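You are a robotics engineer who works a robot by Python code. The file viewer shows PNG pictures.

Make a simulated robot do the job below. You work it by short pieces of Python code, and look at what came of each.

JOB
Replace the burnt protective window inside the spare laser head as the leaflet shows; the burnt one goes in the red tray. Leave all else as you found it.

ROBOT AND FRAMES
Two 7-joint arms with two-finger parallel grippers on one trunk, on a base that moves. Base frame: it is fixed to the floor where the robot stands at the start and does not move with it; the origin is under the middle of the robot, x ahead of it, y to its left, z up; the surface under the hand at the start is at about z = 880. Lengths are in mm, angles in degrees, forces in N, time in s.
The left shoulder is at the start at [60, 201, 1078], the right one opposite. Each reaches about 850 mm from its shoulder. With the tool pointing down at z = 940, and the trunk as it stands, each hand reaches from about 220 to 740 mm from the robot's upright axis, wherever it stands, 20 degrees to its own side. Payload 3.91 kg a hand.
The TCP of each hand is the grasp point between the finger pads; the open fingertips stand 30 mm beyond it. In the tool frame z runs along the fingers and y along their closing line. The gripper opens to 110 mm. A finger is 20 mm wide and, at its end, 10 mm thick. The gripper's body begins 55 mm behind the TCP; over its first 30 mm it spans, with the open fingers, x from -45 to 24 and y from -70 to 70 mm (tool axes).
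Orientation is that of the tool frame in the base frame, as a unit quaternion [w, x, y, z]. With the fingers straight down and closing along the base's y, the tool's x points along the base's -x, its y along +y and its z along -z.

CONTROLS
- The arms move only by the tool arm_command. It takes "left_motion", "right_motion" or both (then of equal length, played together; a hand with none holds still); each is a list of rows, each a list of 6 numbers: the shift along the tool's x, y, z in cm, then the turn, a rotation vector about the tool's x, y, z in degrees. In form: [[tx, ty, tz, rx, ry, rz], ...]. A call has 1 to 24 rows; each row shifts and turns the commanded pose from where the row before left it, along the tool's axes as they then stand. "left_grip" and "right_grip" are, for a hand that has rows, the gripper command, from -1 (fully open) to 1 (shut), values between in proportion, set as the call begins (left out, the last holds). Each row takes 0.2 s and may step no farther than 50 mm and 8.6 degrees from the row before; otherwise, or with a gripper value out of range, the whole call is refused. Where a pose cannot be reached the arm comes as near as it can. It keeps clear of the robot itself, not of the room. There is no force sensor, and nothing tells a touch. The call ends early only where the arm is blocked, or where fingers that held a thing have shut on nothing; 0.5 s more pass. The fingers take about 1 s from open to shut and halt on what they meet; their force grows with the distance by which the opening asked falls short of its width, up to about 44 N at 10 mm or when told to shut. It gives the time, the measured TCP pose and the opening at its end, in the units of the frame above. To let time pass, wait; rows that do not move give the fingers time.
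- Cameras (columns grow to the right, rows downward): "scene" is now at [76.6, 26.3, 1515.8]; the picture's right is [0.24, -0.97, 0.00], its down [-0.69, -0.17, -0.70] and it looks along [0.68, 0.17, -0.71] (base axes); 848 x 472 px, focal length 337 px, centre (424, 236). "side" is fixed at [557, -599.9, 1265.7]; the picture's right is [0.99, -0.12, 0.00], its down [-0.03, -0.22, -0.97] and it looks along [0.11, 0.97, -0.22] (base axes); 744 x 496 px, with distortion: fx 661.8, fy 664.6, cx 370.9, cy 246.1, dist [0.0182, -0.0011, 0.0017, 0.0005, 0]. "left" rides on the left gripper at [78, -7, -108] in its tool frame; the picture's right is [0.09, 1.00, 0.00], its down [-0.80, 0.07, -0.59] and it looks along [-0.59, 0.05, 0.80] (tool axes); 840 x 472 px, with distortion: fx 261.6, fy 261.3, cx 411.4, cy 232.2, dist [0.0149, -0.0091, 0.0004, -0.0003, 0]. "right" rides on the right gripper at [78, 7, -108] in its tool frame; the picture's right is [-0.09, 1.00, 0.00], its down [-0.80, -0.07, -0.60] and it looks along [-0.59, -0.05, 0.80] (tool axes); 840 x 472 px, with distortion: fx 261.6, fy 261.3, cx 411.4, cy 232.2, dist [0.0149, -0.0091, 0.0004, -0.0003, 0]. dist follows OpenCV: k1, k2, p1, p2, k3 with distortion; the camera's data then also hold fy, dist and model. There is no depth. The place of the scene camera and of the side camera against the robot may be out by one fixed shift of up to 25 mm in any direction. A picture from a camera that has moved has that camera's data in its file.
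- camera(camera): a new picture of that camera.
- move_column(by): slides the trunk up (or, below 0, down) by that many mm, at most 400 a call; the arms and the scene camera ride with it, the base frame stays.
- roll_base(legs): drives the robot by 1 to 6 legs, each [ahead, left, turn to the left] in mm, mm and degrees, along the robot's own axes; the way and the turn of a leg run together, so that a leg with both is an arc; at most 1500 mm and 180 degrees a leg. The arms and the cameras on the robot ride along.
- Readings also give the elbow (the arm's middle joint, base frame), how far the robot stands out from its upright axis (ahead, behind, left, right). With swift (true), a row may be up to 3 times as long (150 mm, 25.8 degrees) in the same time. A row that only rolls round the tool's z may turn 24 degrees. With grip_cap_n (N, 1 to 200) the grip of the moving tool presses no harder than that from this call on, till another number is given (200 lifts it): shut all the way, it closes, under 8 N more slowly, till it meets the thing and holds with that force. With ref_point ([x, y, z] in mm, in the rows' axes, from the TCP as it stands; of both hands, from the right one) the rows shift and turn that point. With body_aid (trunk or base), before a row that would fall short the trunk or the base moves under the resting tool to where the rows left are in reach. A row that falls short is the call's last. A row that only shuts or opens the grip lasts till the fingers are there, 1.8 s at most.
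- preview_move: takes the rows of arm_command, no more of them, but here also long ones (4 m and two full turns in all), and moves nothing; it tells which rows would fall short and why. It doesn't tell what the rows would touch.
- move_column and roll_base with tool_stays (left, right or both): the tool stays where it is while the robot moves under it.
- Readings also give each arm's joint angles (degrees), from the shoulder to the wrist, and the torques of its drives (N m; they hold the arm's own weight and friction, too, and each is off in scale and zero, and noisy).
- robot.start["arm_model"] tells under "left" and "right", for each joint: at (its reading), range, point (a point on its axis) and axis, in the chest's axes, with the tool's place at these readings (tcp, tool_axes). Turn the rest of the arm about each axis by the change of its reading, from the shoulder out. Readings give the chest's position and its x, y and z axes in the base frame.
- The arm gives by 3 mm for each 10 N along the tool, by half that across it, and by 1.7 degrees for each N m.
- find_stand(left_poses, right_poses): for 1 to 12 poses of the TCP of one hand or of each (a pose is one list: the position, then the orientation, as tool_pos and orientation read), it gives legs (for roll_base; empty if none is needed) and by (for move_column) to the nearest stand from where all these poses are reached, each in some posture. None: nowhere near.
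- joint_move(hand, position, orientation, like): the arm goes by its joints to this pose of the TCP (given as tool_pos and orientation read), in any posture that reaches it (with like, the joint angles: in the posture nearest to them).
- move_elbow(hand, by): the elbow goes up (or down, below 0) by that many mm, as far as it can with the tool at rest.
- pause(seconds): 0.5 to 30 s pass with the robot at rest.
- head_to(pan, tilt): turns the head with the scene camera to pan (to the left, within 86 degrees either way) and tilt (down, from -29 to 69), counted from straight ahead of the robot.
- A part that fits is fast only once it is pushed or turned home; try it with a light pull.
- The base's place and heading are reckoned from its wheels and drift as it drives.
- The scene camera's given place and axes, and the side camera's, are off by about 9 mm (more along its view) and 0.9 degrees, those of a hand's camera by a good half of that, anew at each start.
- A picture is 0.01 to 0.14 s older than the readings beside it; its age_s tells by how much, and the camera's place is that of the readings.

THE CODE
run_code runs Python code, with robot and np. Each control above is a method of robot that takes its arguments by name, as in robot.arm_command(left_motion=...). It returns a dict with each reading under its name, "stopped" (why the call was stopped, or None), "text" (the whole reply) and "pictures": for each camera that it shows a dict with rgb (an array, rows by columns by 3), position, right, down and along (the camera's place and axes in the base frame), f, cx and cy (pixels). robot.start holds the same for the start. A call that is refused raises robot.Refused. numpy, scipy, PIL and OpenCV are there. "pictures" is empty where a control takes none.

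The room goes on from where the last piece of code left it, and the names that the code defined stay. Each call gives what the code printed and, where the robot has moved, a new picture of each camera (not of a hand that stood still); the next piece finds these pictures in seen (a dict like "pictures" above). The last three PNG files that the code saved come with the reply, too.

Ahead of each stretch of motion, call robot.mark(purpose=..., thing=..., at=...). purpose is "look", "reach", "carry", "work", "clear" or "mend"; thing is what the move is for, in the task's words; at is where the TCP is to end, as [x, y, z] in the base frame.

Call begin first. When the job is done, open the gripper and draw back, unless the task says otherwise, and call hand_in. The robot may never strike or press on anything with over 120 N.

Request:
begin()

```text
The code runs in /workdir/runs/start0.
t: 0.0
left_tool_pos: [349.0, 277.4, 1193.4]
left_orientation: [0.0, -0.001, 1.0, 0.0]
left_opening: 110.1
left_joint angles: [-0.4, -3.7, 6.9, 95.5, -19.4, 90.8, 7.4]
left_joint torques: [-1.43, -4.06, 1.72, -8.23, 0.03, 0.02, -0.01]
left_elbow: [36.5, 317.5, 1395.6]
right_tool_pos: [429.0, -117.7, 1243.8]
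right_orientation: [-0.002, 0.0, 1.0, 0.0]
right_opening: 110.2
right_joint angles: [-48.5, 20.5, -28.3, 71.0, -9.2, 98.1, 20.4]
right_joint torques: [-2.6, -7.81, 1.5, -6.7, 0.11, 0.15, -0.07]
right_elbow: [136.4, -227.1, 1402.7]
trunk travel left (down, up): [-522.0, 68.0]
robot x, y, heading: [4.1, -1.7, 0.1]
stands out: [478.0, 287.0, 382.0, 298.0]
chest position: [1.4, 0.6, 1077.1]
chest axes: [[1.0, 0.0, -0.0013], [0.0, 1.0, -0.0004], [0.0013, 0.0004, 1.0]]
head pan, tilt: [13.7, 45.2]
at 0 s; pictures: scene, right, left, side
```

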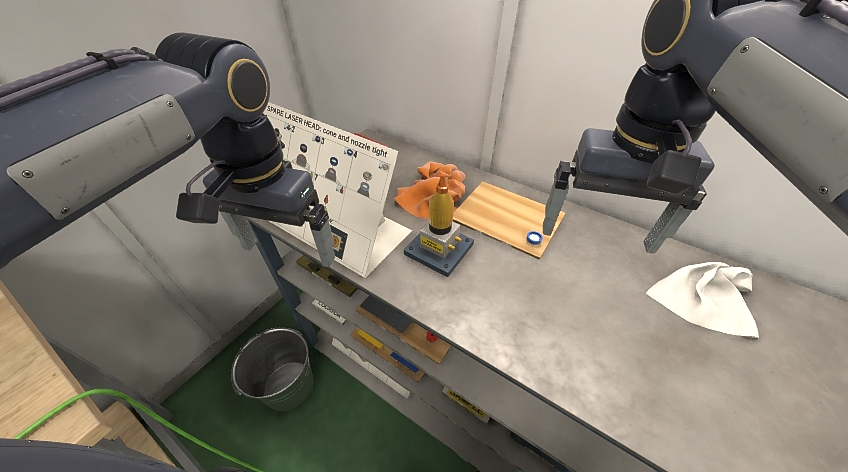

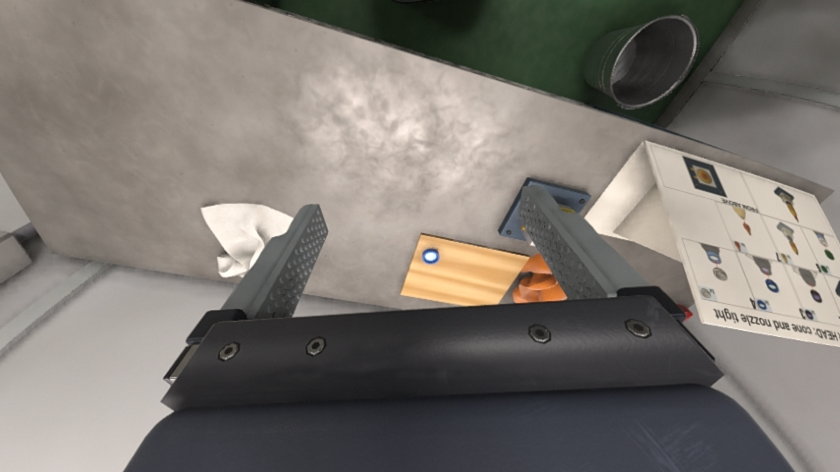

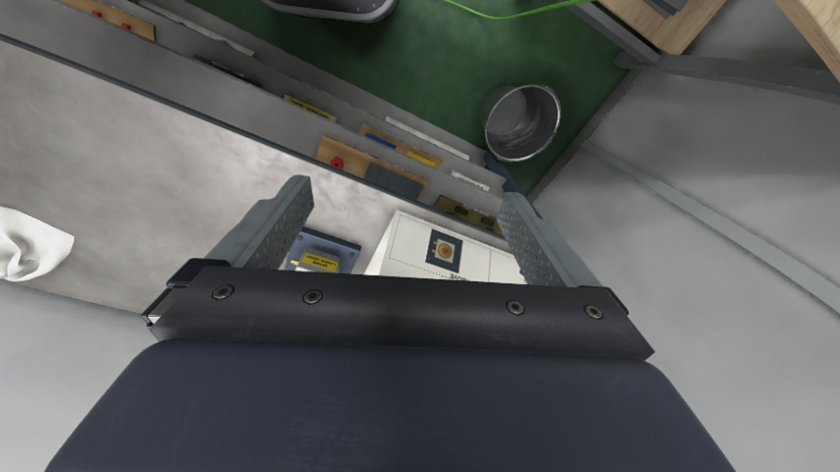

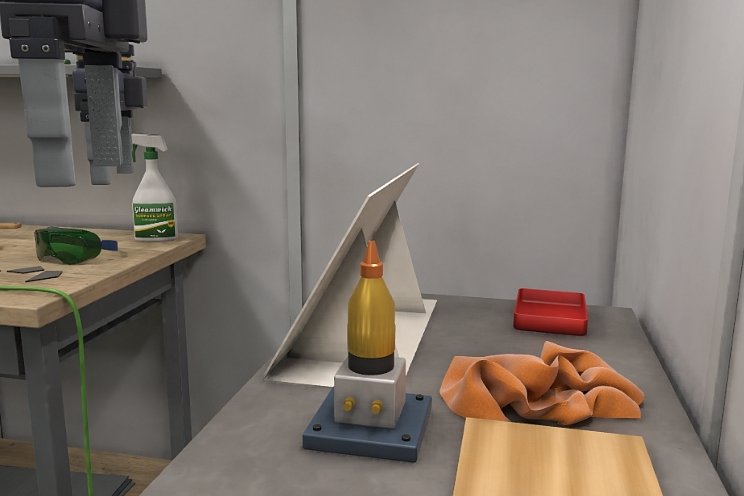

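```python
from PIL import Image
import cv2
print(robot.start.keys())
P=robot.start['pictures']
for k,v in P.items():
    print(k,{a:b for a,b in v.items() if a!='rgb'})
print(robot.start['arm_model'])
def crop(p,box,s,name,rot=0):
    im=Image.fromarray(p['rgb'] if isinstance(p,dict) else p).crop(box)
    im=im.resize((int(im.width*s),int(im.height*s)),Image.LANCZOS)
    if rot: im=im.rotate(rot,expand=True)
    im.save(name)
crop(P['scene'],(250,90,490,300),5,'a.png')
crop(P['right'],(600,120,840,360),4,'b.png',180)
crop(P['side'],(280,220,480,480),4,'c.png')
```

```text
dict_keys(['stopped', 'text', 't', 'left_tool_pos', 'left_orientation', 'left_opening', 'left_joint angles', 'left_joint torques', 'left_elbow', 'right_tool_pos', 'right_orientation', 'right_opening', 'right_joint angles', 'right_joint torques', 'right_elbow', 'trunk travel left (down, up)', 'robot x, y, heading', 'stands out', 'chest position', 'chest axes', 'head pan, tilt', 'pictures', 'arm_model'])
scene {'position': array([  76.6,   26.3, 1515.8]), 'right': array([ 2.376e-01, -9.714e-01,  1.000e-04]), 'down': array([-0.6899, -0.1688, -0.7039]), 'along': array([ 0.6838,  0.1671, -0.7103]), 'f': 337.2, 'cx': 424.0, 'cy': 236.0, 'age_s': 0.032}
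right {'position': array([ 351.2, -110.8, 1351.7]), 'right': array([ 8.800e-02,  9.961e-01, -2.000e-04]), 'down': array([ 0.8015, -0.0707,  0.5939]), 'along': array([ 0.5915, -0.0524, -0.8046]), 'f': 261.6, 'cx': 411.4, 'cy': 232.2, 'fy': 261.3, 'dist': array([ 0.0149, -0.0091,  0.0004, -0.0003,  0.    ]), 'model': 'radial', 'age_s': 0.041}
left {'position': array([ 269.7,  271.3, 1301.6]), 'right': array([-0.0875,  0.9961, -0.0019]), 'down': array([0.8022, 0.0717, 0.5927]), 'along': array([ 0.5906,  0.0504, -0.8053]), 'f': 261.6, 'cx': 411.4, 'cy': 232.2, 'fy': 261.3, 'dist': array([ 0.0149, -0.0091,  0.0004, -0.0003,  0.    ]), 'model': 'radial', 'age_s': 0.047}
side {'position': array([ 557. , -599.9, 1265.7]), 'right': array([ 0.9932, -0.1167,  0.    ]), 'down': array([-0.0261, -0.2223, -0.9746]), 'along': array([ 0.1137,  0.968 , -0.2238]), 'f': 661.8, 'cx': 370.9, 'cy': 246.1, 'fy': 664.6, 'dist': array([ 0.0182, -0.0011,  0.0017,  0.0005,  0.    ]), 'model': 'radial', 'age_s': 0.051}
{'left': {'at': [-0.4, -3.73, 6.86, 95.49, -19.45, 90.78, 7.4], 'range': [[-129.0, 129.0], [-84.0, 118.0], [-147.0, 147.0], [2.0, 152.0], [-164.0, 164.0], [-115.0, 115.0], [-172.0, 172.0]], 'point': [[58.8, 145.8, -150.8], [58.7, 200.9, 0.4], [51.9, 235.6, 95.4], [36.3, 316.6, 317.2], [135.3, 303.7, 318.7], [345.7, 276.4, 321.9], [345.8, 276.4, 251.9]], 'axis': [[-0.0012, 0.3425, 0.9395], [0.0073, 0.9395, -0.3425], [0.0662, -0.3422, -0.9373], [0.1264, 0.9347, -0.3323], [-0.9916, 0.1288, -0.015], [0.1288, 0.9917, 0.0007], [-0.0014, -0.0005, 1.0]], 'slides': [False, False, False, False, False, False, False], 'tcp': [346.0, 276.5, 116.9], 'tool_axes': [[-1.0, 0.0, -0.0014], [0.0, 1.0, 0.0005], [0.0014, 0.0005, -1.0]]}, 'right': {'at': [-48.49, 20.48, -28.28, 70.99, -9.2, 98.08, 20.42], 'range':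 [[-129.0, 129.0], [-84.0, 118.0], [-147.0, 147.0], [2.0, 152.0], [-164.0, 164.0], [-115.0, 115.0], [-172.0, 172.0]], 'point': [[58.8, -146.6, -151.0], [58.7, -201.9, 0.2], [82.0, -209.5, 98.6], [136.6, -227.4, 328.1], [229.2, -193.0, 342.3], [426.0, -119.7, 372.5], [426.1, -119.7, 302.5]], 'axis': [[0.0012, 0.3433, -0.9392], [-0.7492, 0.6224, 0.2266], [0.2306, -0.0756, 0.9701], [-0.3656, 0.9172, 0.1584], [0.9277, 0.3452, 0.1421], [-0.3488, 0.9372, 0.0], [0.0014, 0.0006, -1.0]], 'slides': [False, False, False, False, False, False, False], 'tcp': [426.3, -119.6, 167.5], 'tool_axes': [[-1.0, 0.0002, -0.0014], [0.0002, 1.0, 0.0005], [0.0014, 0.0006, -1.0]]}}
at 0 s; pictures: a.png, b.png, c.png
```

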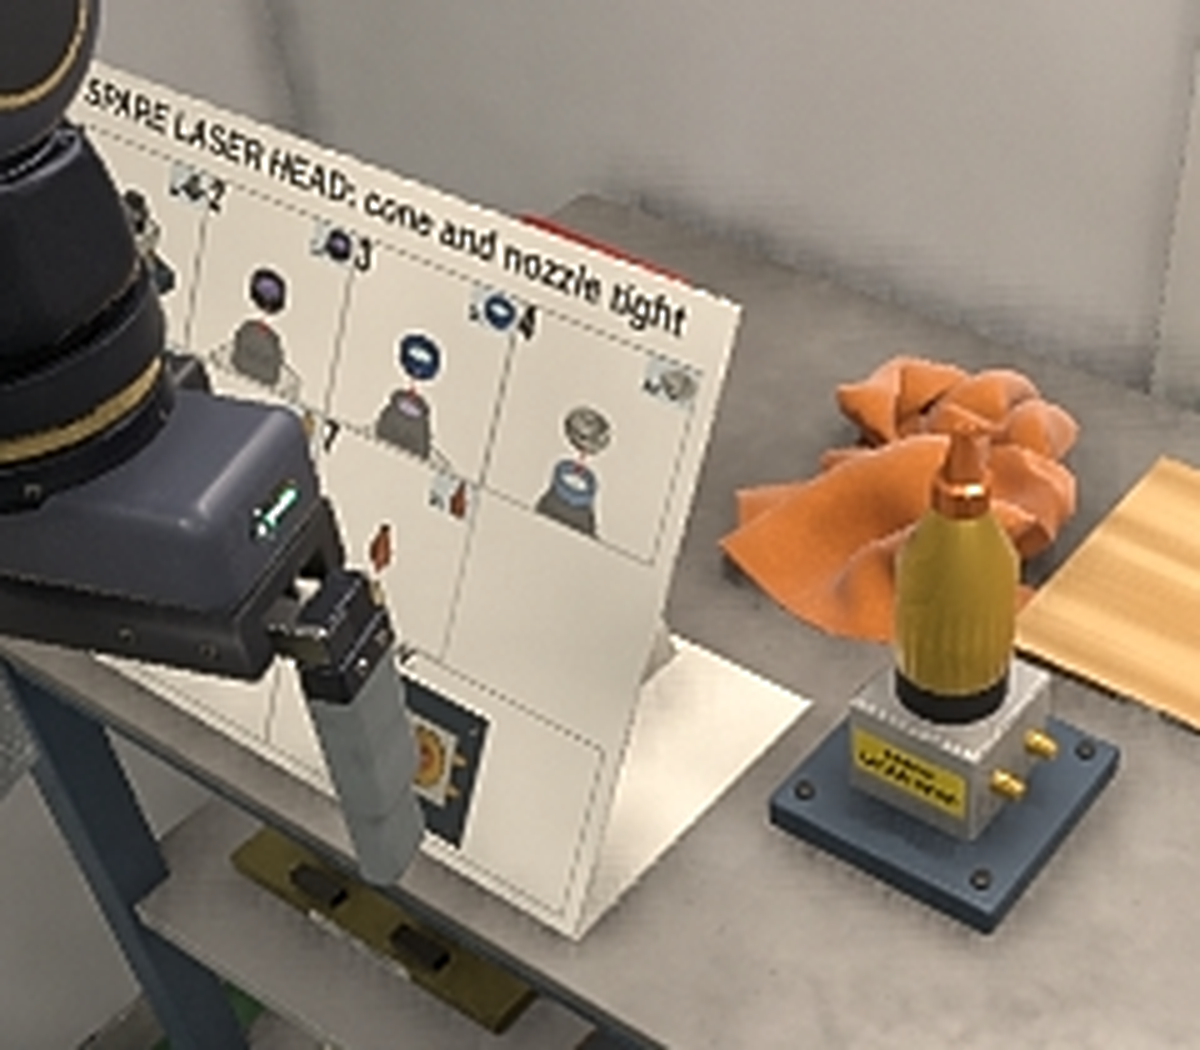

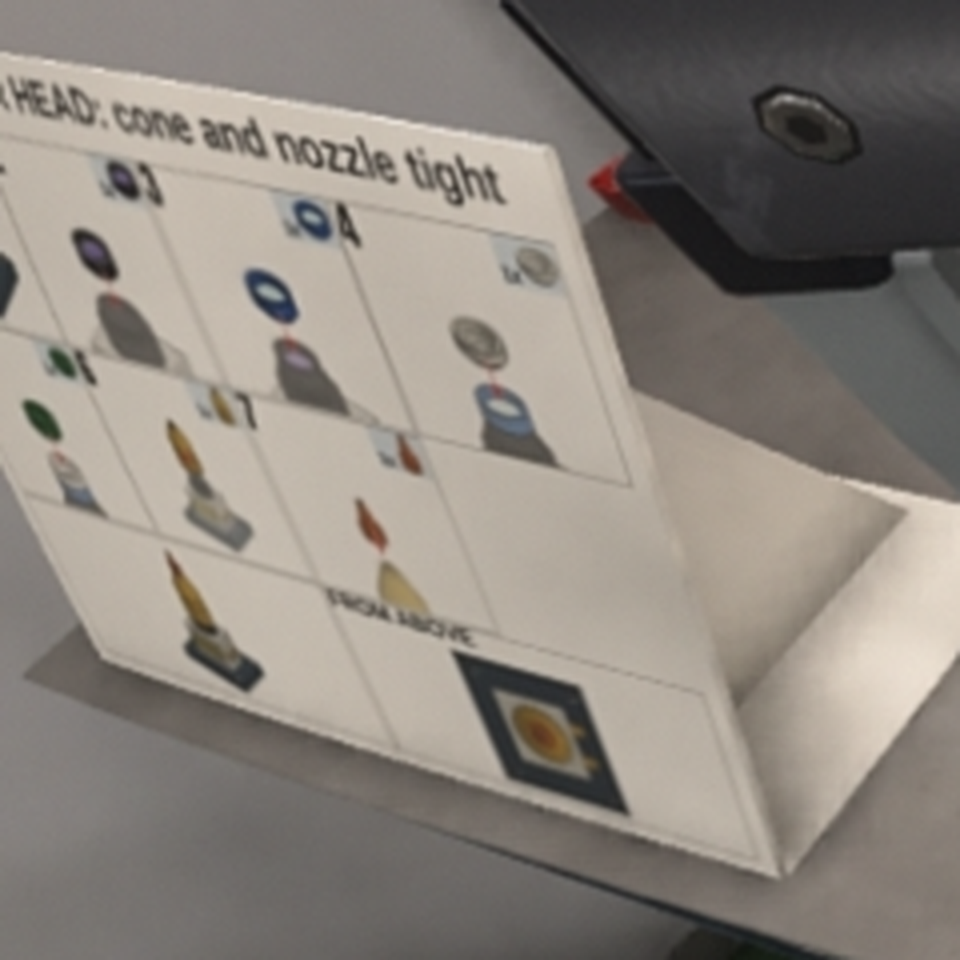

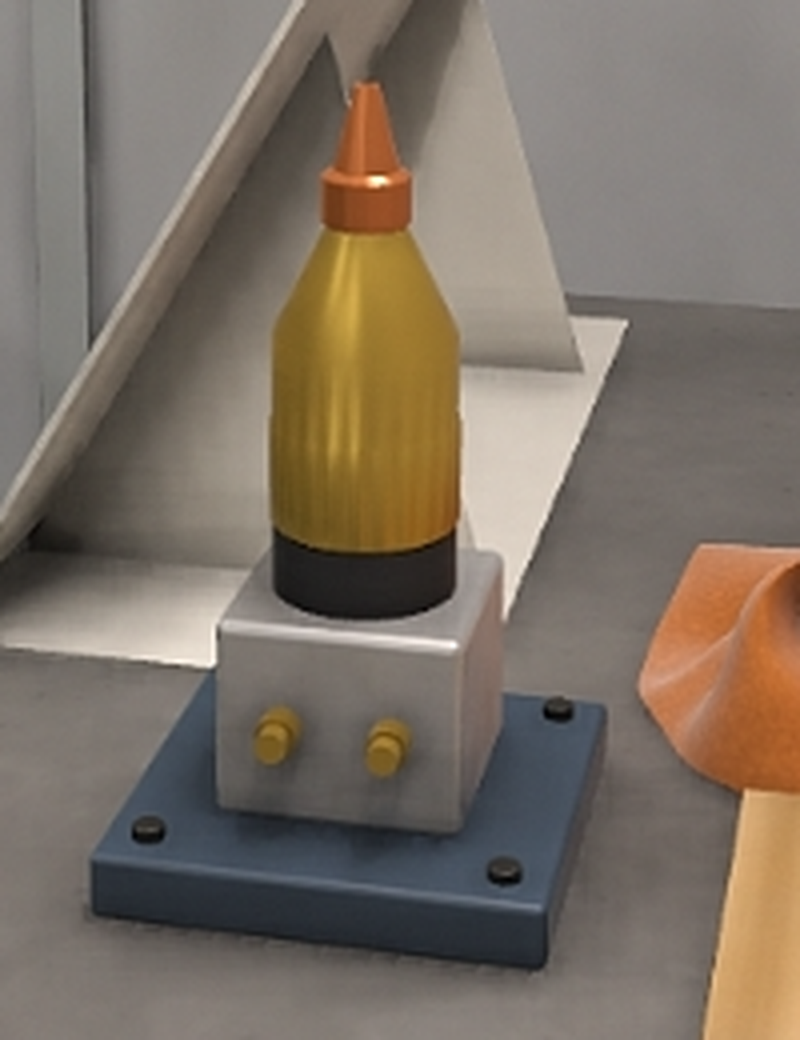

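```python
from scipy.spatial.transform import Rotation as R
def ray(p,u,v):
    fx=p['f'];fy=p.get('fy',fx)
    if 'dist' in p:
        K=np.array([[fx,0,p['cx']],[0,fy,p['cy']],[0,0,1]])
        x,y=cv2.undistortPoints(np.array([[[u,v]]],float),K,np.array(p['dist'],float))[0,0]
    else: x,y=(u-p['cx'])/fx,(v-p['cy'])/fy
    d=x*np.array(p['right'])+y*np.array(p['down'])+np.array(p['along'])
    return np.array(p['position'],float),d/np.linalg.norm(d)
def onz(p,u,v,z):
    o,d=ray(p,u,v); return o+d*(z-o[2])/d[2]
def proj(p,X):
    X=np.atleast_2d(np.array(X,float))-p['position']
    c=np.stack([X@p['right'],X@p['down'],X@p['along']],1)
    fx=p['f'];fy=p.get('fy',fx)
    K=np.array([[fx,0,p['cx']],[0,fy,p['cy']],[0,0,1]])
    uv,_=cv2.projectPoints(c,np.zeros(3),np.zeros(3),K,np.array(p.get('dist',np.zeros(5)),float))
    return uv.reshape(-1,2).squeeze()
def tri(*obs):
    A=np.zeros((3,3));b=np.zeros(3);rs=[]
    for p,u,v in obs:
        o,d=ray(p,u,v);M=np.eye(3)-np.outer(d,d);A+=M;b+=M@o;rs.append((o,M))
    X=np.linalg.solve(A,b)
    return X.round(1),[round(float(np.linalg.norm(M@(X-o))),1) for o,M in rs]
np.set_printoptions(suppress=True,precision=2)
S,D,RC,LC=P['scene'],P['side'],P['right'],P['left']
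print('tip',tri((S,443,176.5),(D,371.8,241)))
print('plate corner near-right top', tri((S,448,272),(D,303,435)))
print('plate corner far-right top', tri((S,474,239.5),(D,417,446.5),(RC,498,233)))
print('board corner', tri((S,453,217),(D,466,418),(RC,530,256)))
print('board corner', tri((S,483,181.5),(D,644,436)))
print('window', tri((S,534.5,237.5),(RC,431,255.5)))
for n,u,v in [('board',541,257),('board',565,212),('board',483,182),('board',453,217),('edge',600,440),('edge',300,250),('leaf',365,278),('leaf',412,231),('leaf',383,217)]:
    print(n,onz(S,u,v,880))
for n,u,v in [('tray',514,328),('tray',587,335),('leaf',263,379),('leaf',437,300),('tablecorner',632,308),('board',466,418),('board',644,436),('edge',142,495)]:
    print(n,onz(D,u,v,880))
for n,u,v in [('tray',514,313),('tray',587,320),('tray',519,289),('tray',585,293)]:
    print(n,onz(D,u,v,905))
print('leaf top',tri((S,398,151),(D,368,196),(RC,702,323)))
crop(P['scene'],(490,200,580,270),10,'a.png')
crop(P['right'],(390,220,480,290),10,'b.png',180)
```

```text
tip (array([ 644.6,  124.8, 1106.2]), [2.6, 2.6])
plate corner near-right top (array([564.6,  87.1, 895.7]), [5.8, 5.8])
plate corner far-right top (array([689.4,  42.9, 899.9]), [2.1, 8.7, 9.8])
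board corner (array([762.6, 115.5, 896.5]), [3.2, 12.1, 13.1])
board corner (array([949.2,  51.3, 889.1]), [3.9, 3.9])
window (array([ 756.1, -104.9,  886.4]), [8.1, 8.1])
board [ 686.41 -125.85  880.  ]
board [ 878.15 -192.4   880.  ]
board [965.95  52.01 880.  ]
board [781.11 114.54 880.  ]
edge [ 295.1  -221.08  880.  ]
edge [564.72 471.03 880.  ]
leaf [519.83 278.11 880.  ]
leaf [699.42 211.78 880.  ]
leaf [734.33 305.71 880.  ]
tray [921.66 427.79 880.  ]
tray [1029.89  382.34  880.  ]
leaf [507.95 269.39 880.  ]
leaf [825.43 595.5  880.  ]
tablecorner [1173.22  507.63  880.  ]
board [759.38 125.87 880.  ]
board [953.03  60.92 880.  ]
edge [400.6    8.84 880.  ]
tray [921.98 432.32 905.  ]
tray [1029.15  384.76  905.  ]
tray [977.38 567.83 905.  ]
tray [1090.62  529.2   905.  ]
leaf top (array([ 655.5,  220.6, 1149.4]), [1.9, 10.6, 11.6])
at 0 s; pictures: a.png, b.png
```

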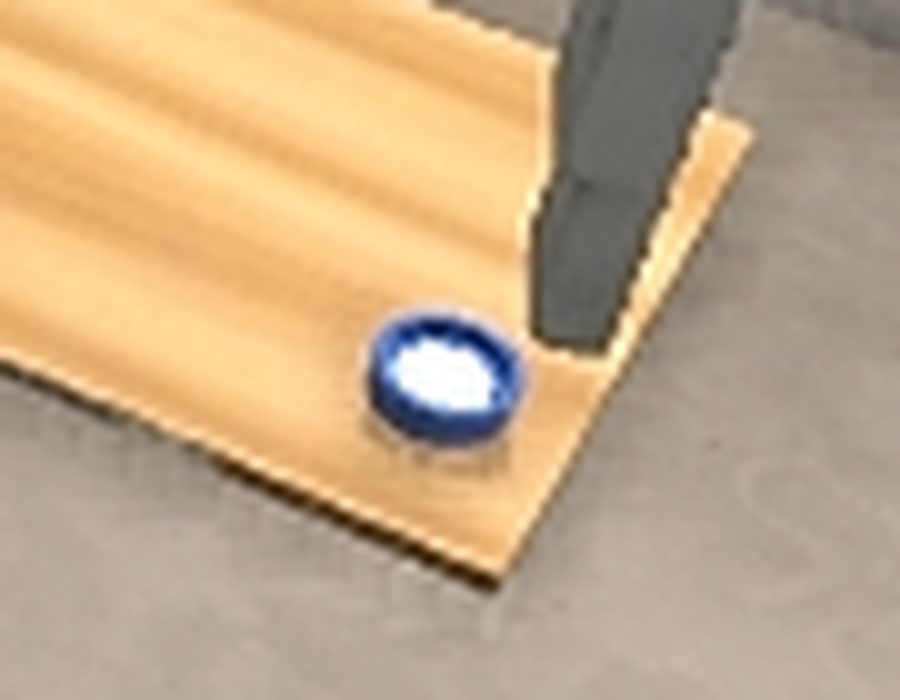

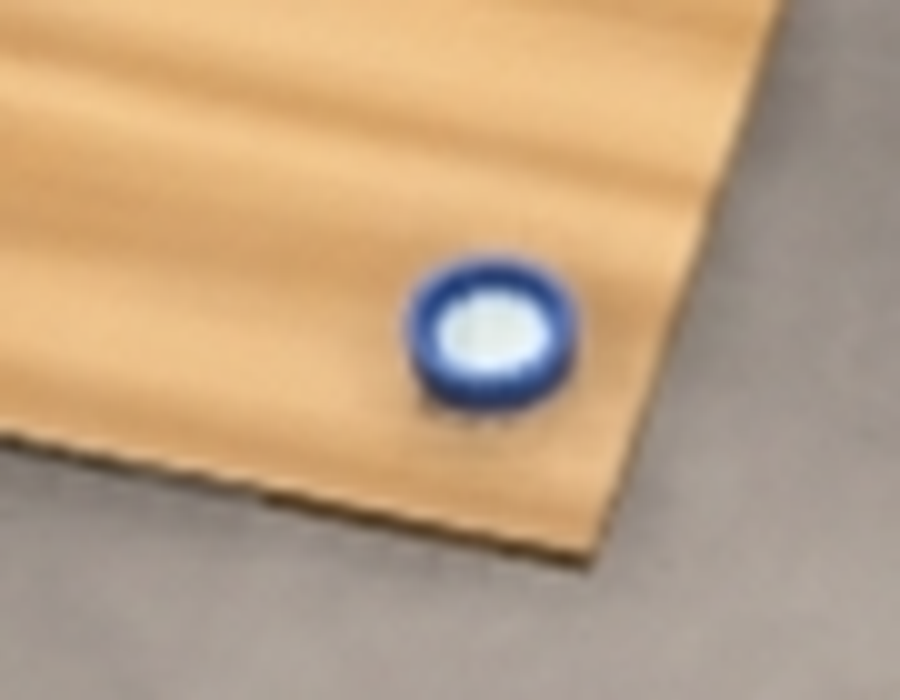

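```python
th=np.radians(-21.0)
U=np.array([np.cos(th),np.sin(th),0]);W=np.array([-np.sin(th),np.cos(th),0]);Z=np.array([0,0,1.])
def T(X): return np.array([X@U,X@W,X[2]]).round(1)
def B(u,w,z): return u*U+w*W+z*Z
for n,p,u,v,z in [('wall',S,160,402,0),('wall',S,282,296,0),('wallL',LC,535,205,0),('wallL',LC,628,70,0),('bucket bottom',S,285,400,0),('base front',LC,350,20,250),('base front',LC,290,10,250),('base front',LC,385,18,250),('base front',LC,350,22,50),('base front',RC,415,3,250),('leg',S,312,345,0),('leg2',S,240,470,0),('leg2',LC,618,62,0),('edge',LC,0,37,880),('edge',LC,400,196,880),('edge',RC,250,2,880),('edge',RC,650,125,880),('edge',S,640,470,880),('edge',S,365,288,880),('tab2',S,108,428,880),('tab2',D,207,235,880)]:
    X=onz(p,u,v,z);print(n,X,T(X))
X=tri((S,272,362),(LC,522,122),(RC,654,61));print('bucket rim',X,T(X[0]))
print('red knob',T(tri((S,432,337),(LC,337,163))[0]))
# heights on head axis from the side cam
ax=np.array([644.6,124.8])
def hz(p,u,v,ax,off=0):
    o,d=ray(p,u,v); n=np.array([*(ax-o[:2]),0]);L=np.linalg.norm(n);n/=L
    return o+d*(L-off)/(d@n)
for n,u,v,off in [('tip',371.8,241,0),('collar top L',360.5,263.5,0),('collar top R',383,263.5,0),('collar bot',360.5,275.5,0),('shoulder L',348.3,303,0),('shoulder R',395,303,0),('knurl top',347.3,323,0),('knurl top',395.7,323,0),('cone bot L',347.8,351,0),('cone bot R',395,351,0),('cone bot front',371,358,26),('black bot front',371,374.5,26)]:
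    print(n,hz(D,u,v,ax,off))
```

```text
wall [ 303.42 1237.52   -0.  ] [-160.2 1264.1   -0. ]
wall [ 912.85 1017.01    0.  ] [ 487.8 1276.6    0. ]
wallL [ 968.65 1039.89    0.  ] [ 531.7 1318.     0. ]
wallL [ 294.57 1189.11    0.  ] [-151.1 1215.7    0. ]
bucket bottom [437.04 725.29   0.  ] [148.1 833.7   0. ]
base front [239.28  74.83 250.  ] [196.6 155.6 250. ]
base front [ 231.28 -106.93  250.  ] [254.2 -16.9 250. ]
base front [224.84 183.26 250.  ] [144.2 251.7 250. ]
base front [239.34  37.16  50.  ] [210.1 120.5  50. ]
base front [262.26 -91.51 250.  ] [277.6   8.6 250. ]
leg [693.79 729.65   0.  ] [386.2 929.8   0. ]
leg2 [171.93 759.69   0.  ] [-111.7  770.8    0. ]
leg2 [ 271.19 1131.4     0.  ] [-152.3 1153.4    0. ]
edge [ 303.48 -279.36  880.  ] [ 383.4 -152.   880. ]
edge [499.33 269.91 880.  ] [369.4 430.9 880. ]
edge [ 292.26 -324.92  880.  ] [ 389.3 -198.6  880. ]
edge [506.06 285.86 880.  ] [370.  448.2 880. ]
edge [ 266.08 -277.24  880.  ] [ 347.8 -163.5  880. ]
edge [492.64 267.8  880.  ] [364.  426.6 880. ]
tab2 [115.69 587.79 880.  ] [-102.6  590.2  880. ]
tab2 [ 312.18 1260.63  880.  ] [-160.3 1288.8  880. ]
bucket rim (array([477.6, 696.3, 299.3]), [7.2, 6.7, 4.9]) [196.3 821.2 299.3]
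red knob [450.7 291.1 675. ]
tip [ 643.17  124.97 1103.97]
collar top L [ 630.4   126.52 1077.84]
collar top R [ 655.83  123.44 1077.86]
collar bot [ 630.35  126.52 1063.74]
shoulder L [ 616.26  128.23 1030.98]
shoulder R [ 669.76  121.76 1031.05]
knurl top [ 614.93  128.39 1006.79]
knurl top [ 670.75  121.64 1006.86]
cone bot L [615.24 128.35 972.36]
cone bot R [670.21 121.7  972.44]
cone bot front [639.23  99.26 974.44]
black bot front [639.22  99.26 954.49]
at 0 s; pictures: none, as the robot has not moved
```

```python
X=tri((S,108,428),(D,38,308));print('wood corner',X,T(X[0]))
crop(LC,(200,0,620,240),3,'a.png',180)
crop(S,(0,250,560,472),2.5,'b.png')
crop(D,(0,200,300,496),3,'c.png')
print(robot.find_stand(left_poses=[[*B(555,349,1056),0,0,1,0],[*B(743,176,915),0,0,1,0],[*B(740,770,920),0,0,1,0]]))
```

```text
wood corner (array([112.2, 564.7, 903.9]), [2.5, 2.5]) [-97.6 567.4 903.9]
{'stopped': None, 'text': 'legs: None\nby: None', 'legs': None, 'by': None, 'pictures': {}}
at 0 s; pictures: scene, side, a.png, b.png, c.png
```

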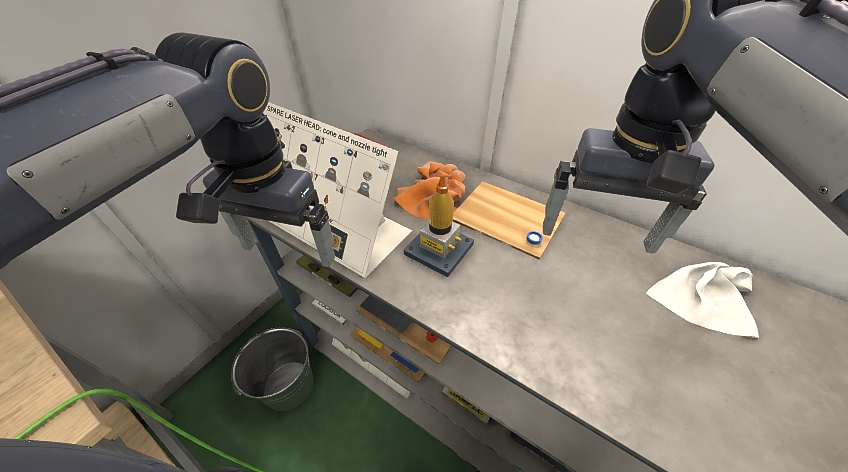

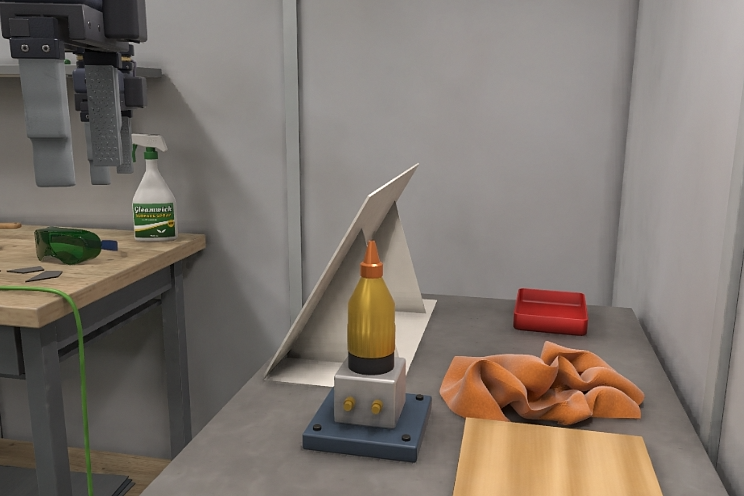

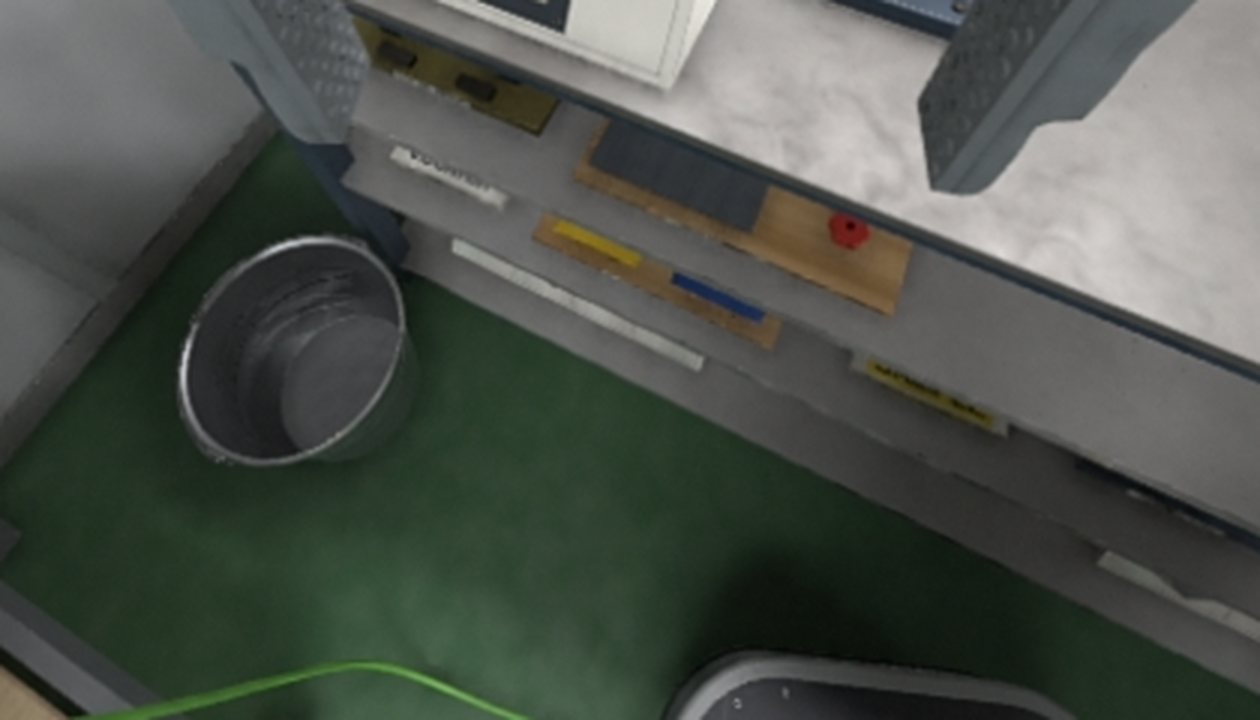

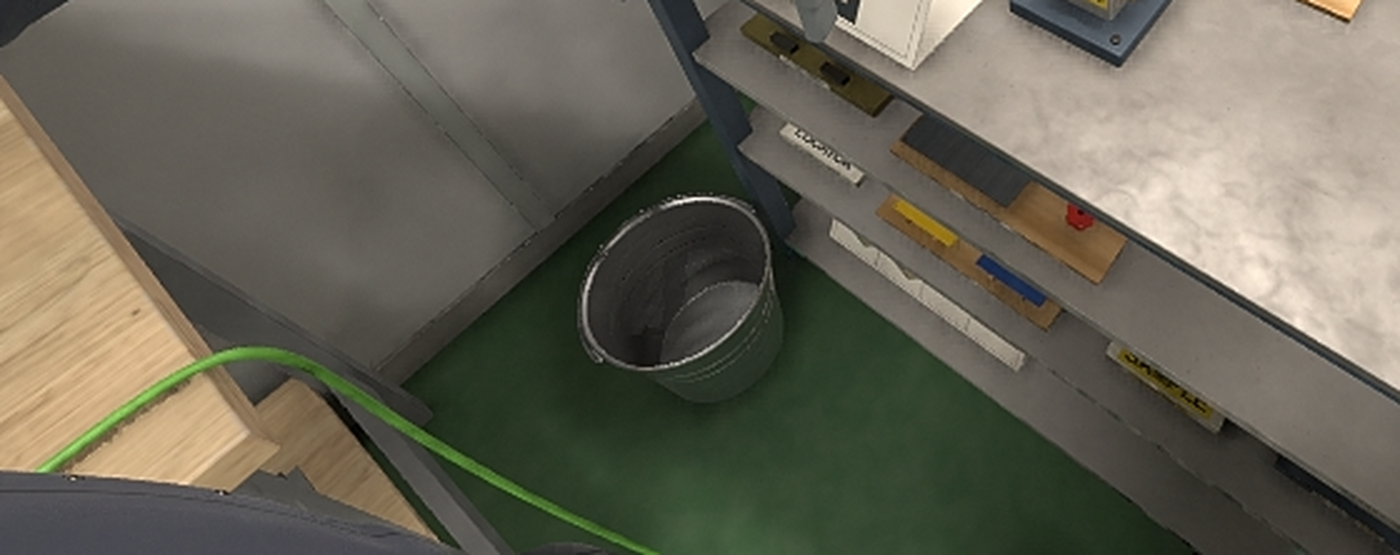

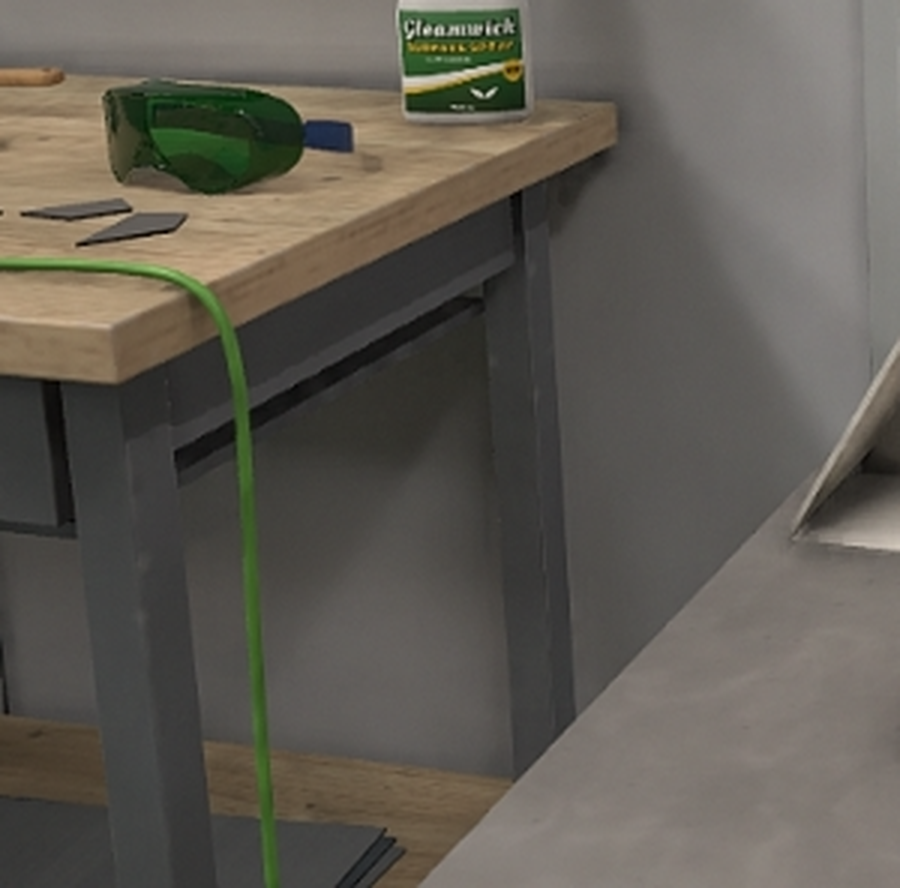

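```python
for uv in [(490,17),(465,10),(445,0)]: print(T(onz(LC,*uv,4)))
robot.mark(purpose="look",thing="floor beside the base",at=list(map(float,robot.start['left_tool_pos'])))
r=robot.head_to(pan=55,tilt=69)
print(r['text'])
```

```text
[-37. 588.   4.]
[-12.4 491.    4. ]
[ -3.9 408.8   4. ]
t: 1.5
left_tool_pos: [349.3, 277.7, 1193.7]
left_orientation: [0.0, -0.001, 1.0, 0.0]
left_opening: 110.1
left_joint angles: [-0.4, -3.7, 6.8, 95.3, -19.4, 90.9, 7.3]
left_joint torques: [-1.48, -4.06, 1.67, -8.22, 0.02, 0.03, 0.01]
left_elbow: [36.5, 317.5, 1395.6]
right_tool_pos: [428.8, -117.6, 1243.8]
right_orientation: [-0.002, 0.0, 1.0, 0.0]
right_opening: 110.2
right_joint angles: [-48.5, 20.5, -28.3, 71.0, -9.2, 98.1, 20.5]
right_joint torques: [-2.58, -7.7, 1.51, -6.7, 0.11, 0.13, -0.07]
right_elbow: [136.4, -227.1, 1402.7]
trunk travel left (down, up): [-522.0, 68.0]
robot x, y, heading: [4.1, -1.7, 0.1]
stands out: [478.0, 287.0, 382.0, 298.0]
chest position: [1.4, 0.6, 1077.1]
chest axes: [[1.0, 0.0, -0.0012], [0.0, 1.0, -0.0005], [0.0012, 0.0005, 1.0]]
head pan, tilt: [55.0, 68.7]
at 1 s; pictures: scene, side
```

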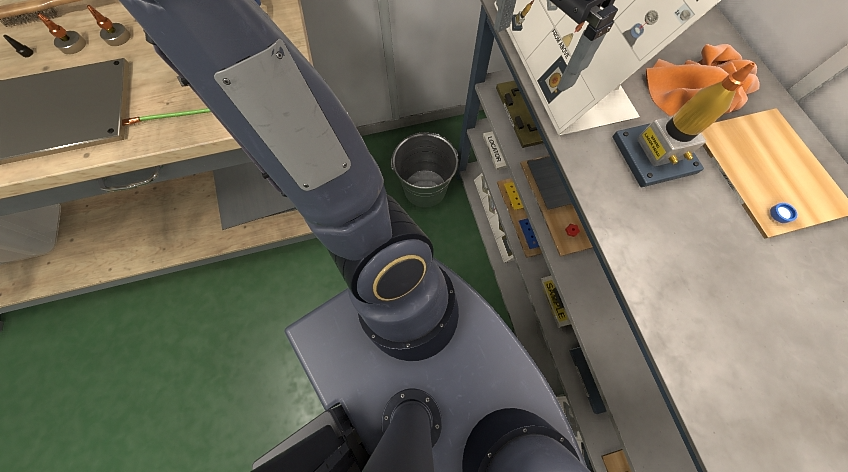

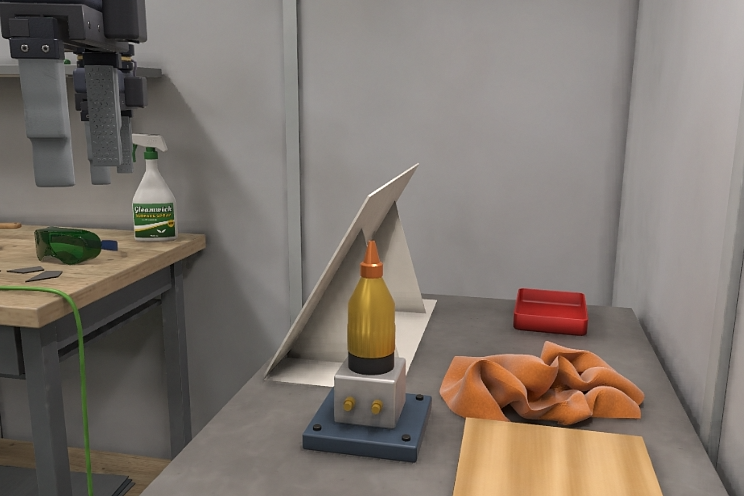

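```python
S2=seen['scene']
print({a:b for a,b in S2.items() if a!='rgb'})
for z in (100,300):
    print([tuple(onz(LC,u,v,z)[:2].round()) for u,v in [(398,0),(394,9),(385,19),(372,23),(340,21),(300,16),(278,12),(262,0)]])
print('shelf top',T(tri((S,278,273),(S2,473,87))[0]),tri((S,278,273),(S2,473,87),(LC,504,198)),T(tri((S,278,273),(S2,473,87),(LC,504,198))[0]))
print('shelf bot',T(tri((S,315,347),(S2,460,174),(LC,487,153))[0]))
for uv in [(0,188),(230,138)]: print('wood edge',T(onz(S2,*uv,904)))
for uv in [(505,30),(590,215),(700,470)]: print('bench edge',T(onz(S2,*uv,880)))
for uv in [(462,180),(510,320)]: print('low shelf edge',T(onz(S2,*uv,100)))
print(tri((S2,753,64),(D,371.8,241)), T(onz(S2,784,212,900)))
crop(S2,(740,180,830,250),10,'a.png')
crop(S2,(590,30,790,210),5,'b.png')
crop(RC,(350,0,480,40),6,'c.png')
```

```text
{'position': array([  11.8,   57.8, 1479. ]), 'right': array([ 0.82, -0.57, -0.  ]), 'down': array([-0.53, -0.76, -0.36]), 'along': array([ 0.21,  0.3 , -0.93]), 'f': 337.2, 'cx': 424.0, 'cy': 236.0, 'age_s': 0.041}
[(np.float64(166.0), np.float64(214.0)), (np.float64(191.0), np.float64(201.0)), (np.float64(221.0), np.float64(171.0)), (np.float64(236.0), np.float64(125.0)), (np.float64(241.0), np.float64(11.0)), (np.float64(239.0), np.float64(-129.0)), (np.float64(235.0), np.float64(-204.0)), (np.float64(207.0), np.float64(-252.0))]
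[(np.float64(184.0), np.float64(223.0)), (np.float64(204.0), np.float64(213.0)), (np.float64(229.0), np.float64(188.0)), (np.float64(242.0), np.float64(149.0)), (np.float64(246.0), np.float64(54.0)), (np.float64(244.0), np.float64(-62.0)), (np.float64(241.0), np.float64(-125.0)), (np.float64(217.0), np.float64(-165.0))]
shelf top [413.9 986.8 480.7] (array([458. , 461.5, 904.7]), [9.3, 26.3, 21.0]) [262.2 595.  904.7]
shelf bot [382.7 878.8  43. ]
wood edge [-729.9  571.2  904. ]
wood edge [-292.3  583.   904. ]
bench edge [376.1 771.9 880. ]
bench edge [371.3 248.9 880. ]
bench edge [ 356.9 -181.1  880. ]
low shelf edge [359.9 809.7 100. ]
low shelf edge [365.6 146.2 100. ]
(array([ 643.8,  120.7, 1107. ]), [2.3, 2.3]) [717.4 159.5 900. ]
at 1 s; pictures: a.png, b.png, c.png
```

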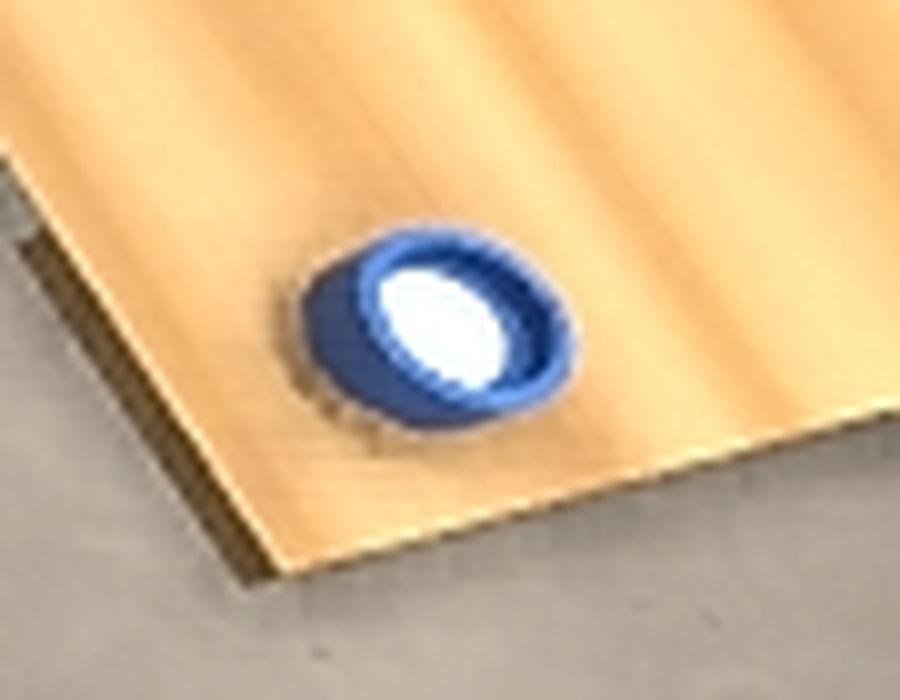

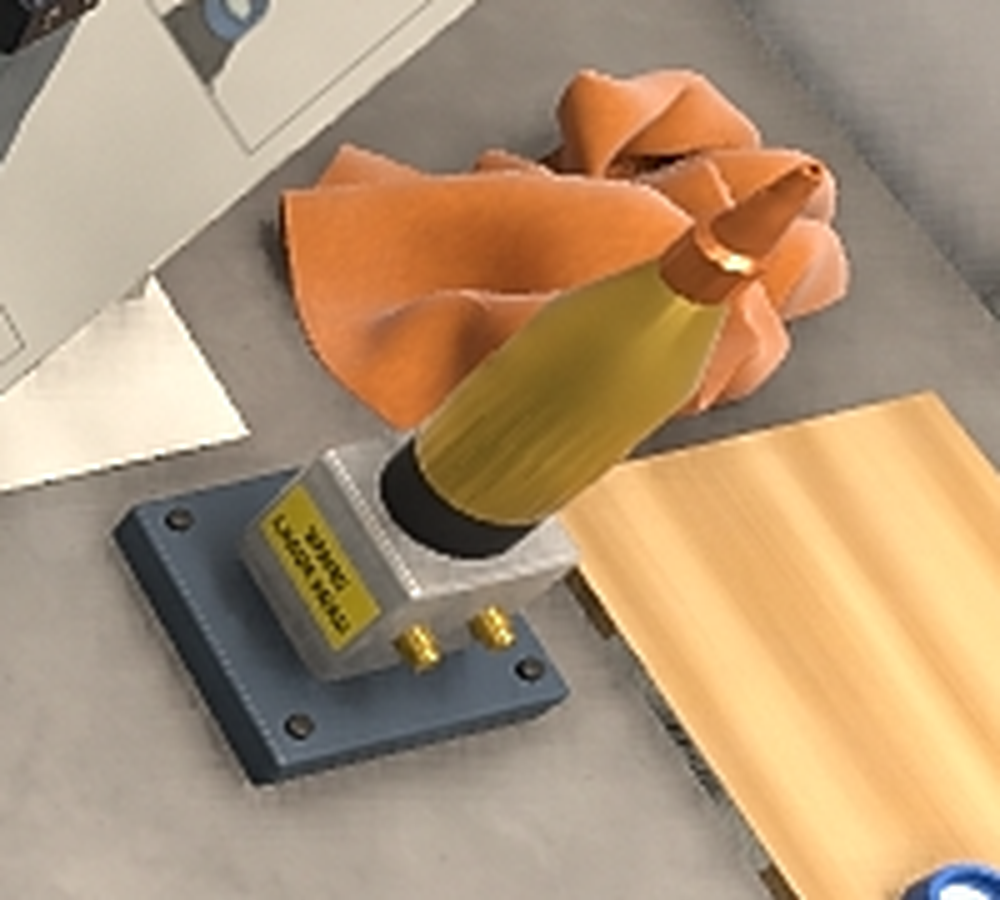

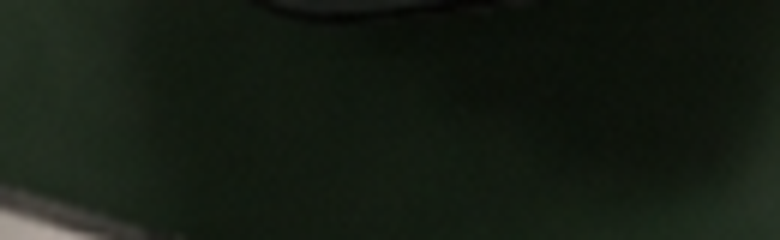

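```python
tgt=B(108,315,0)[:2]; cur=np.array([4.1,-1.7]); dth=np.radians(-20.6)
d=tgt-cur; a=-(dth/2+np.radians(0.1))
v=np.array([[np.cos(a),-np.sin(a)],[np.sin(a),np.cos(a)]])@d/np.sinc(dth/2/np.pi)
print(v)
robot.mark(purpose="reach",thing="spare laser head",at=[float(x) for x in B(537,197,1310)])
r=robot.move_column(by=66)
r=robot.roll_base(legs=[[float(v[0]),float(v[1]),-20.6]])
print(r['text'])
r=robot.head_to(pan=12,tilt=55)
print(r['text'])
```

```text
[161.65 291.7 ]
t: 9.6
left_tool_pos: [625.4, 397.3, 1259.0]
left_orientation: [-0.001, 0.173, 0.985, 0.0]
left_opening: 110.1
left_joint angles: [-0.8, -3.7, 6.4, 95.4, -19.4, 90.9, 7.4]
left_joint torques: [-1.49, -4.21, 1.73, -8.31, 0.02, 0.03, -0.01]
left_elbow: [346.1, 541.2, 1461.3]
right_tool_pos: [566.8, -3.5, 1309.4]
right_orientation: [-0.002, 0.173, 0.985, 0.0]
right_opening: 110.2
right_joint angles: [-48.4, 20.5, -28.2, 70.9, -9.2, 98.2, 20.4]
right_joint torques: [-2.63, -7.81, 1.52, -6.69, 0.1, 0.14, -0.05]
right_elbow: [257.0, -5.9, 1468.4]
trunk travel left (down, up): [-587.0, 3.0]
robot x, y, heading: [206.2, 256.4, -19.8]
stands out: [478.0, 287.0, 383.0, 298.0]
chest position: [204.9, 255.6, 1143.3]
chest axes: [[0.9405, -0.3399, -0.0012], [0.3399, 0.9405, -0.0004], [0.0013, 0.0, 1.0]]
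head pan, tilt: [55.0, 68.7]
stopped in leg 1: the robot was blocked (the scanner: something stands in the base's way); the commanded pose is now the measured one
t: 11.1
left_tool_pos: [625.4, 397.3, 1259.0]
left_orientation: [-0.001, 0.173, 0.985, 0.0]
left_opening: 110.1
left_joint angles: [-0.8, -3.7, 6.4, 95.4, -19.4, 90.9, 7.4]
left_joint torques: [-1.41, -4.0, 1.73, -8.34, 0.03, 0.04, -0.01]
left_elbow: [346.1, 541.2, 1461.3]
right_tool_pos: [566.8, -3.5, 1309.4]
right_orientation: [-0.002, 0.173, 0.985, 0.0]
right_opening: 110.2
right_joint angles: [-48.4, 20.5, -28.2, 70.9, -9.2, 98.2, 20.4]
right_joint torques: [-2.55, -7.73, 1.47, -6.74, 0.11, 0.14, -0.08]
right_elbow: [257.0, -5.9, 1468.4]
trunk travel left (down, up): [-587.0, 3.0]
robot x, y, heading: [206.2, 256.4, -19.8]
stands out: [478.0, 287.0, 383.0, 298.0]
chest position: [205.0, 255.6, 1143.3]
chest axes: [[0.9405, -0.3399, -0.0012], [0.3399, 0.9405, -0.0004], [0.0013, 0.0, 1.0]]
head pan, tilt: [12.0, 54.9]
at 11 s; pictures: scene, right, left, side
```

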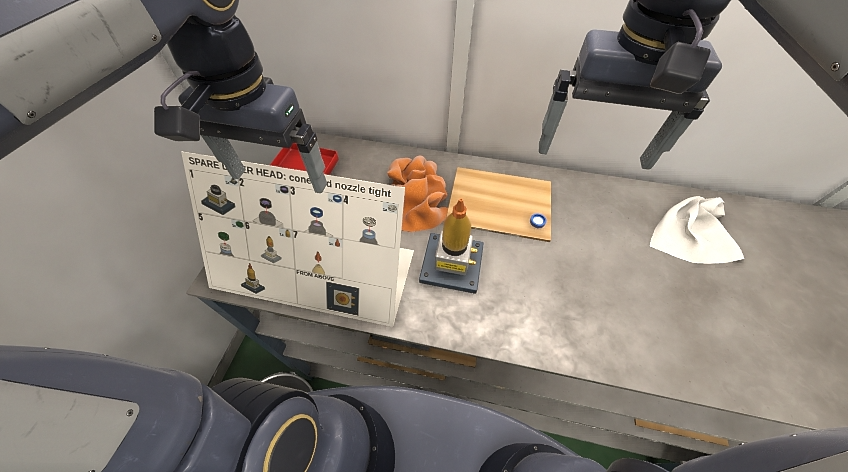

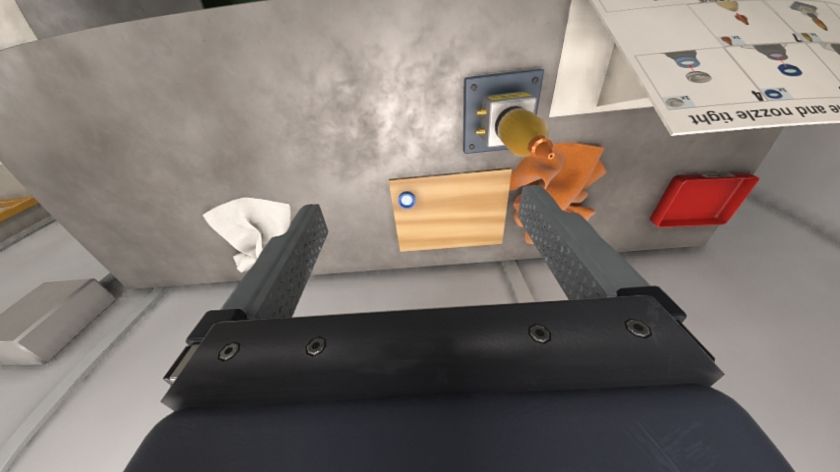

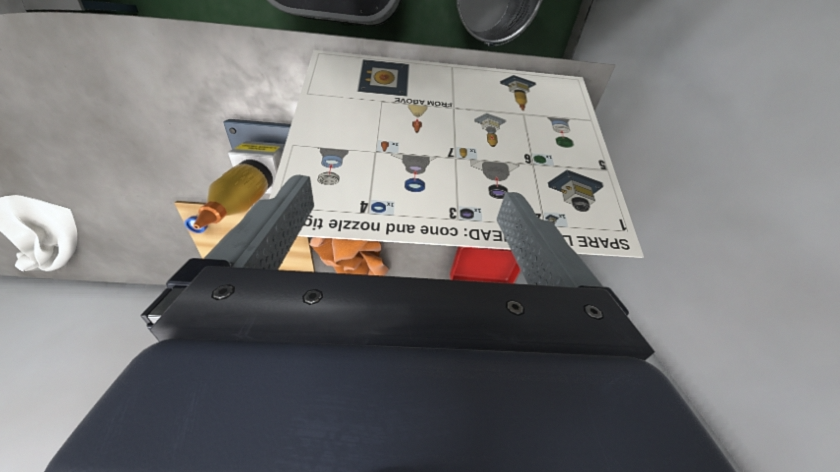

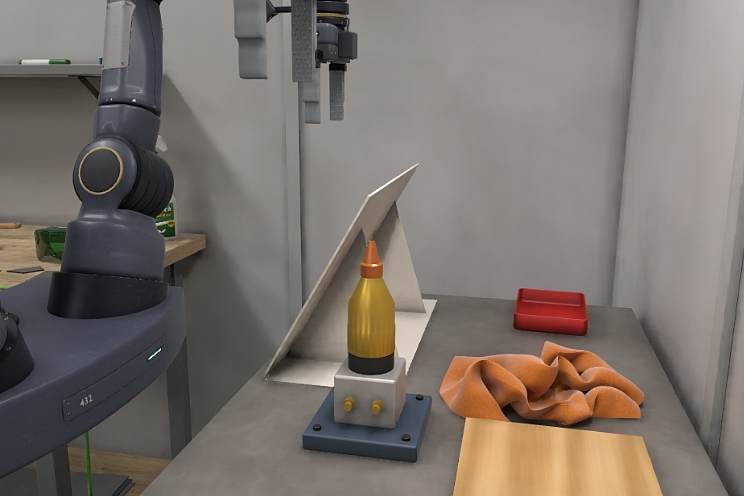

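```python
P3={k:v for k,v in seen.items()}
def cam(n,k=1):
    ps=[robot.camera(camera=n)['pictures'][n] for i in range(k)]
    p=dict(ps[-1]); p['rgb']=np.mean([q['rgb'].astype(float) for q in ps],0).round().astype(np.uint8); return p
L3=cam('left',6);S3=cam('scene',6);R3=cam('right',6);D3=cam('side',4)
crop(L3,(290,120,470,230),7,'a.png',180)
crop(L3,(440,100,630,240),7,'b.png',180)
crop(S3,(180,150,410,330),6,'c.png')
```

```text
at 11 s; pictures: a.png, b.png, c.png
```

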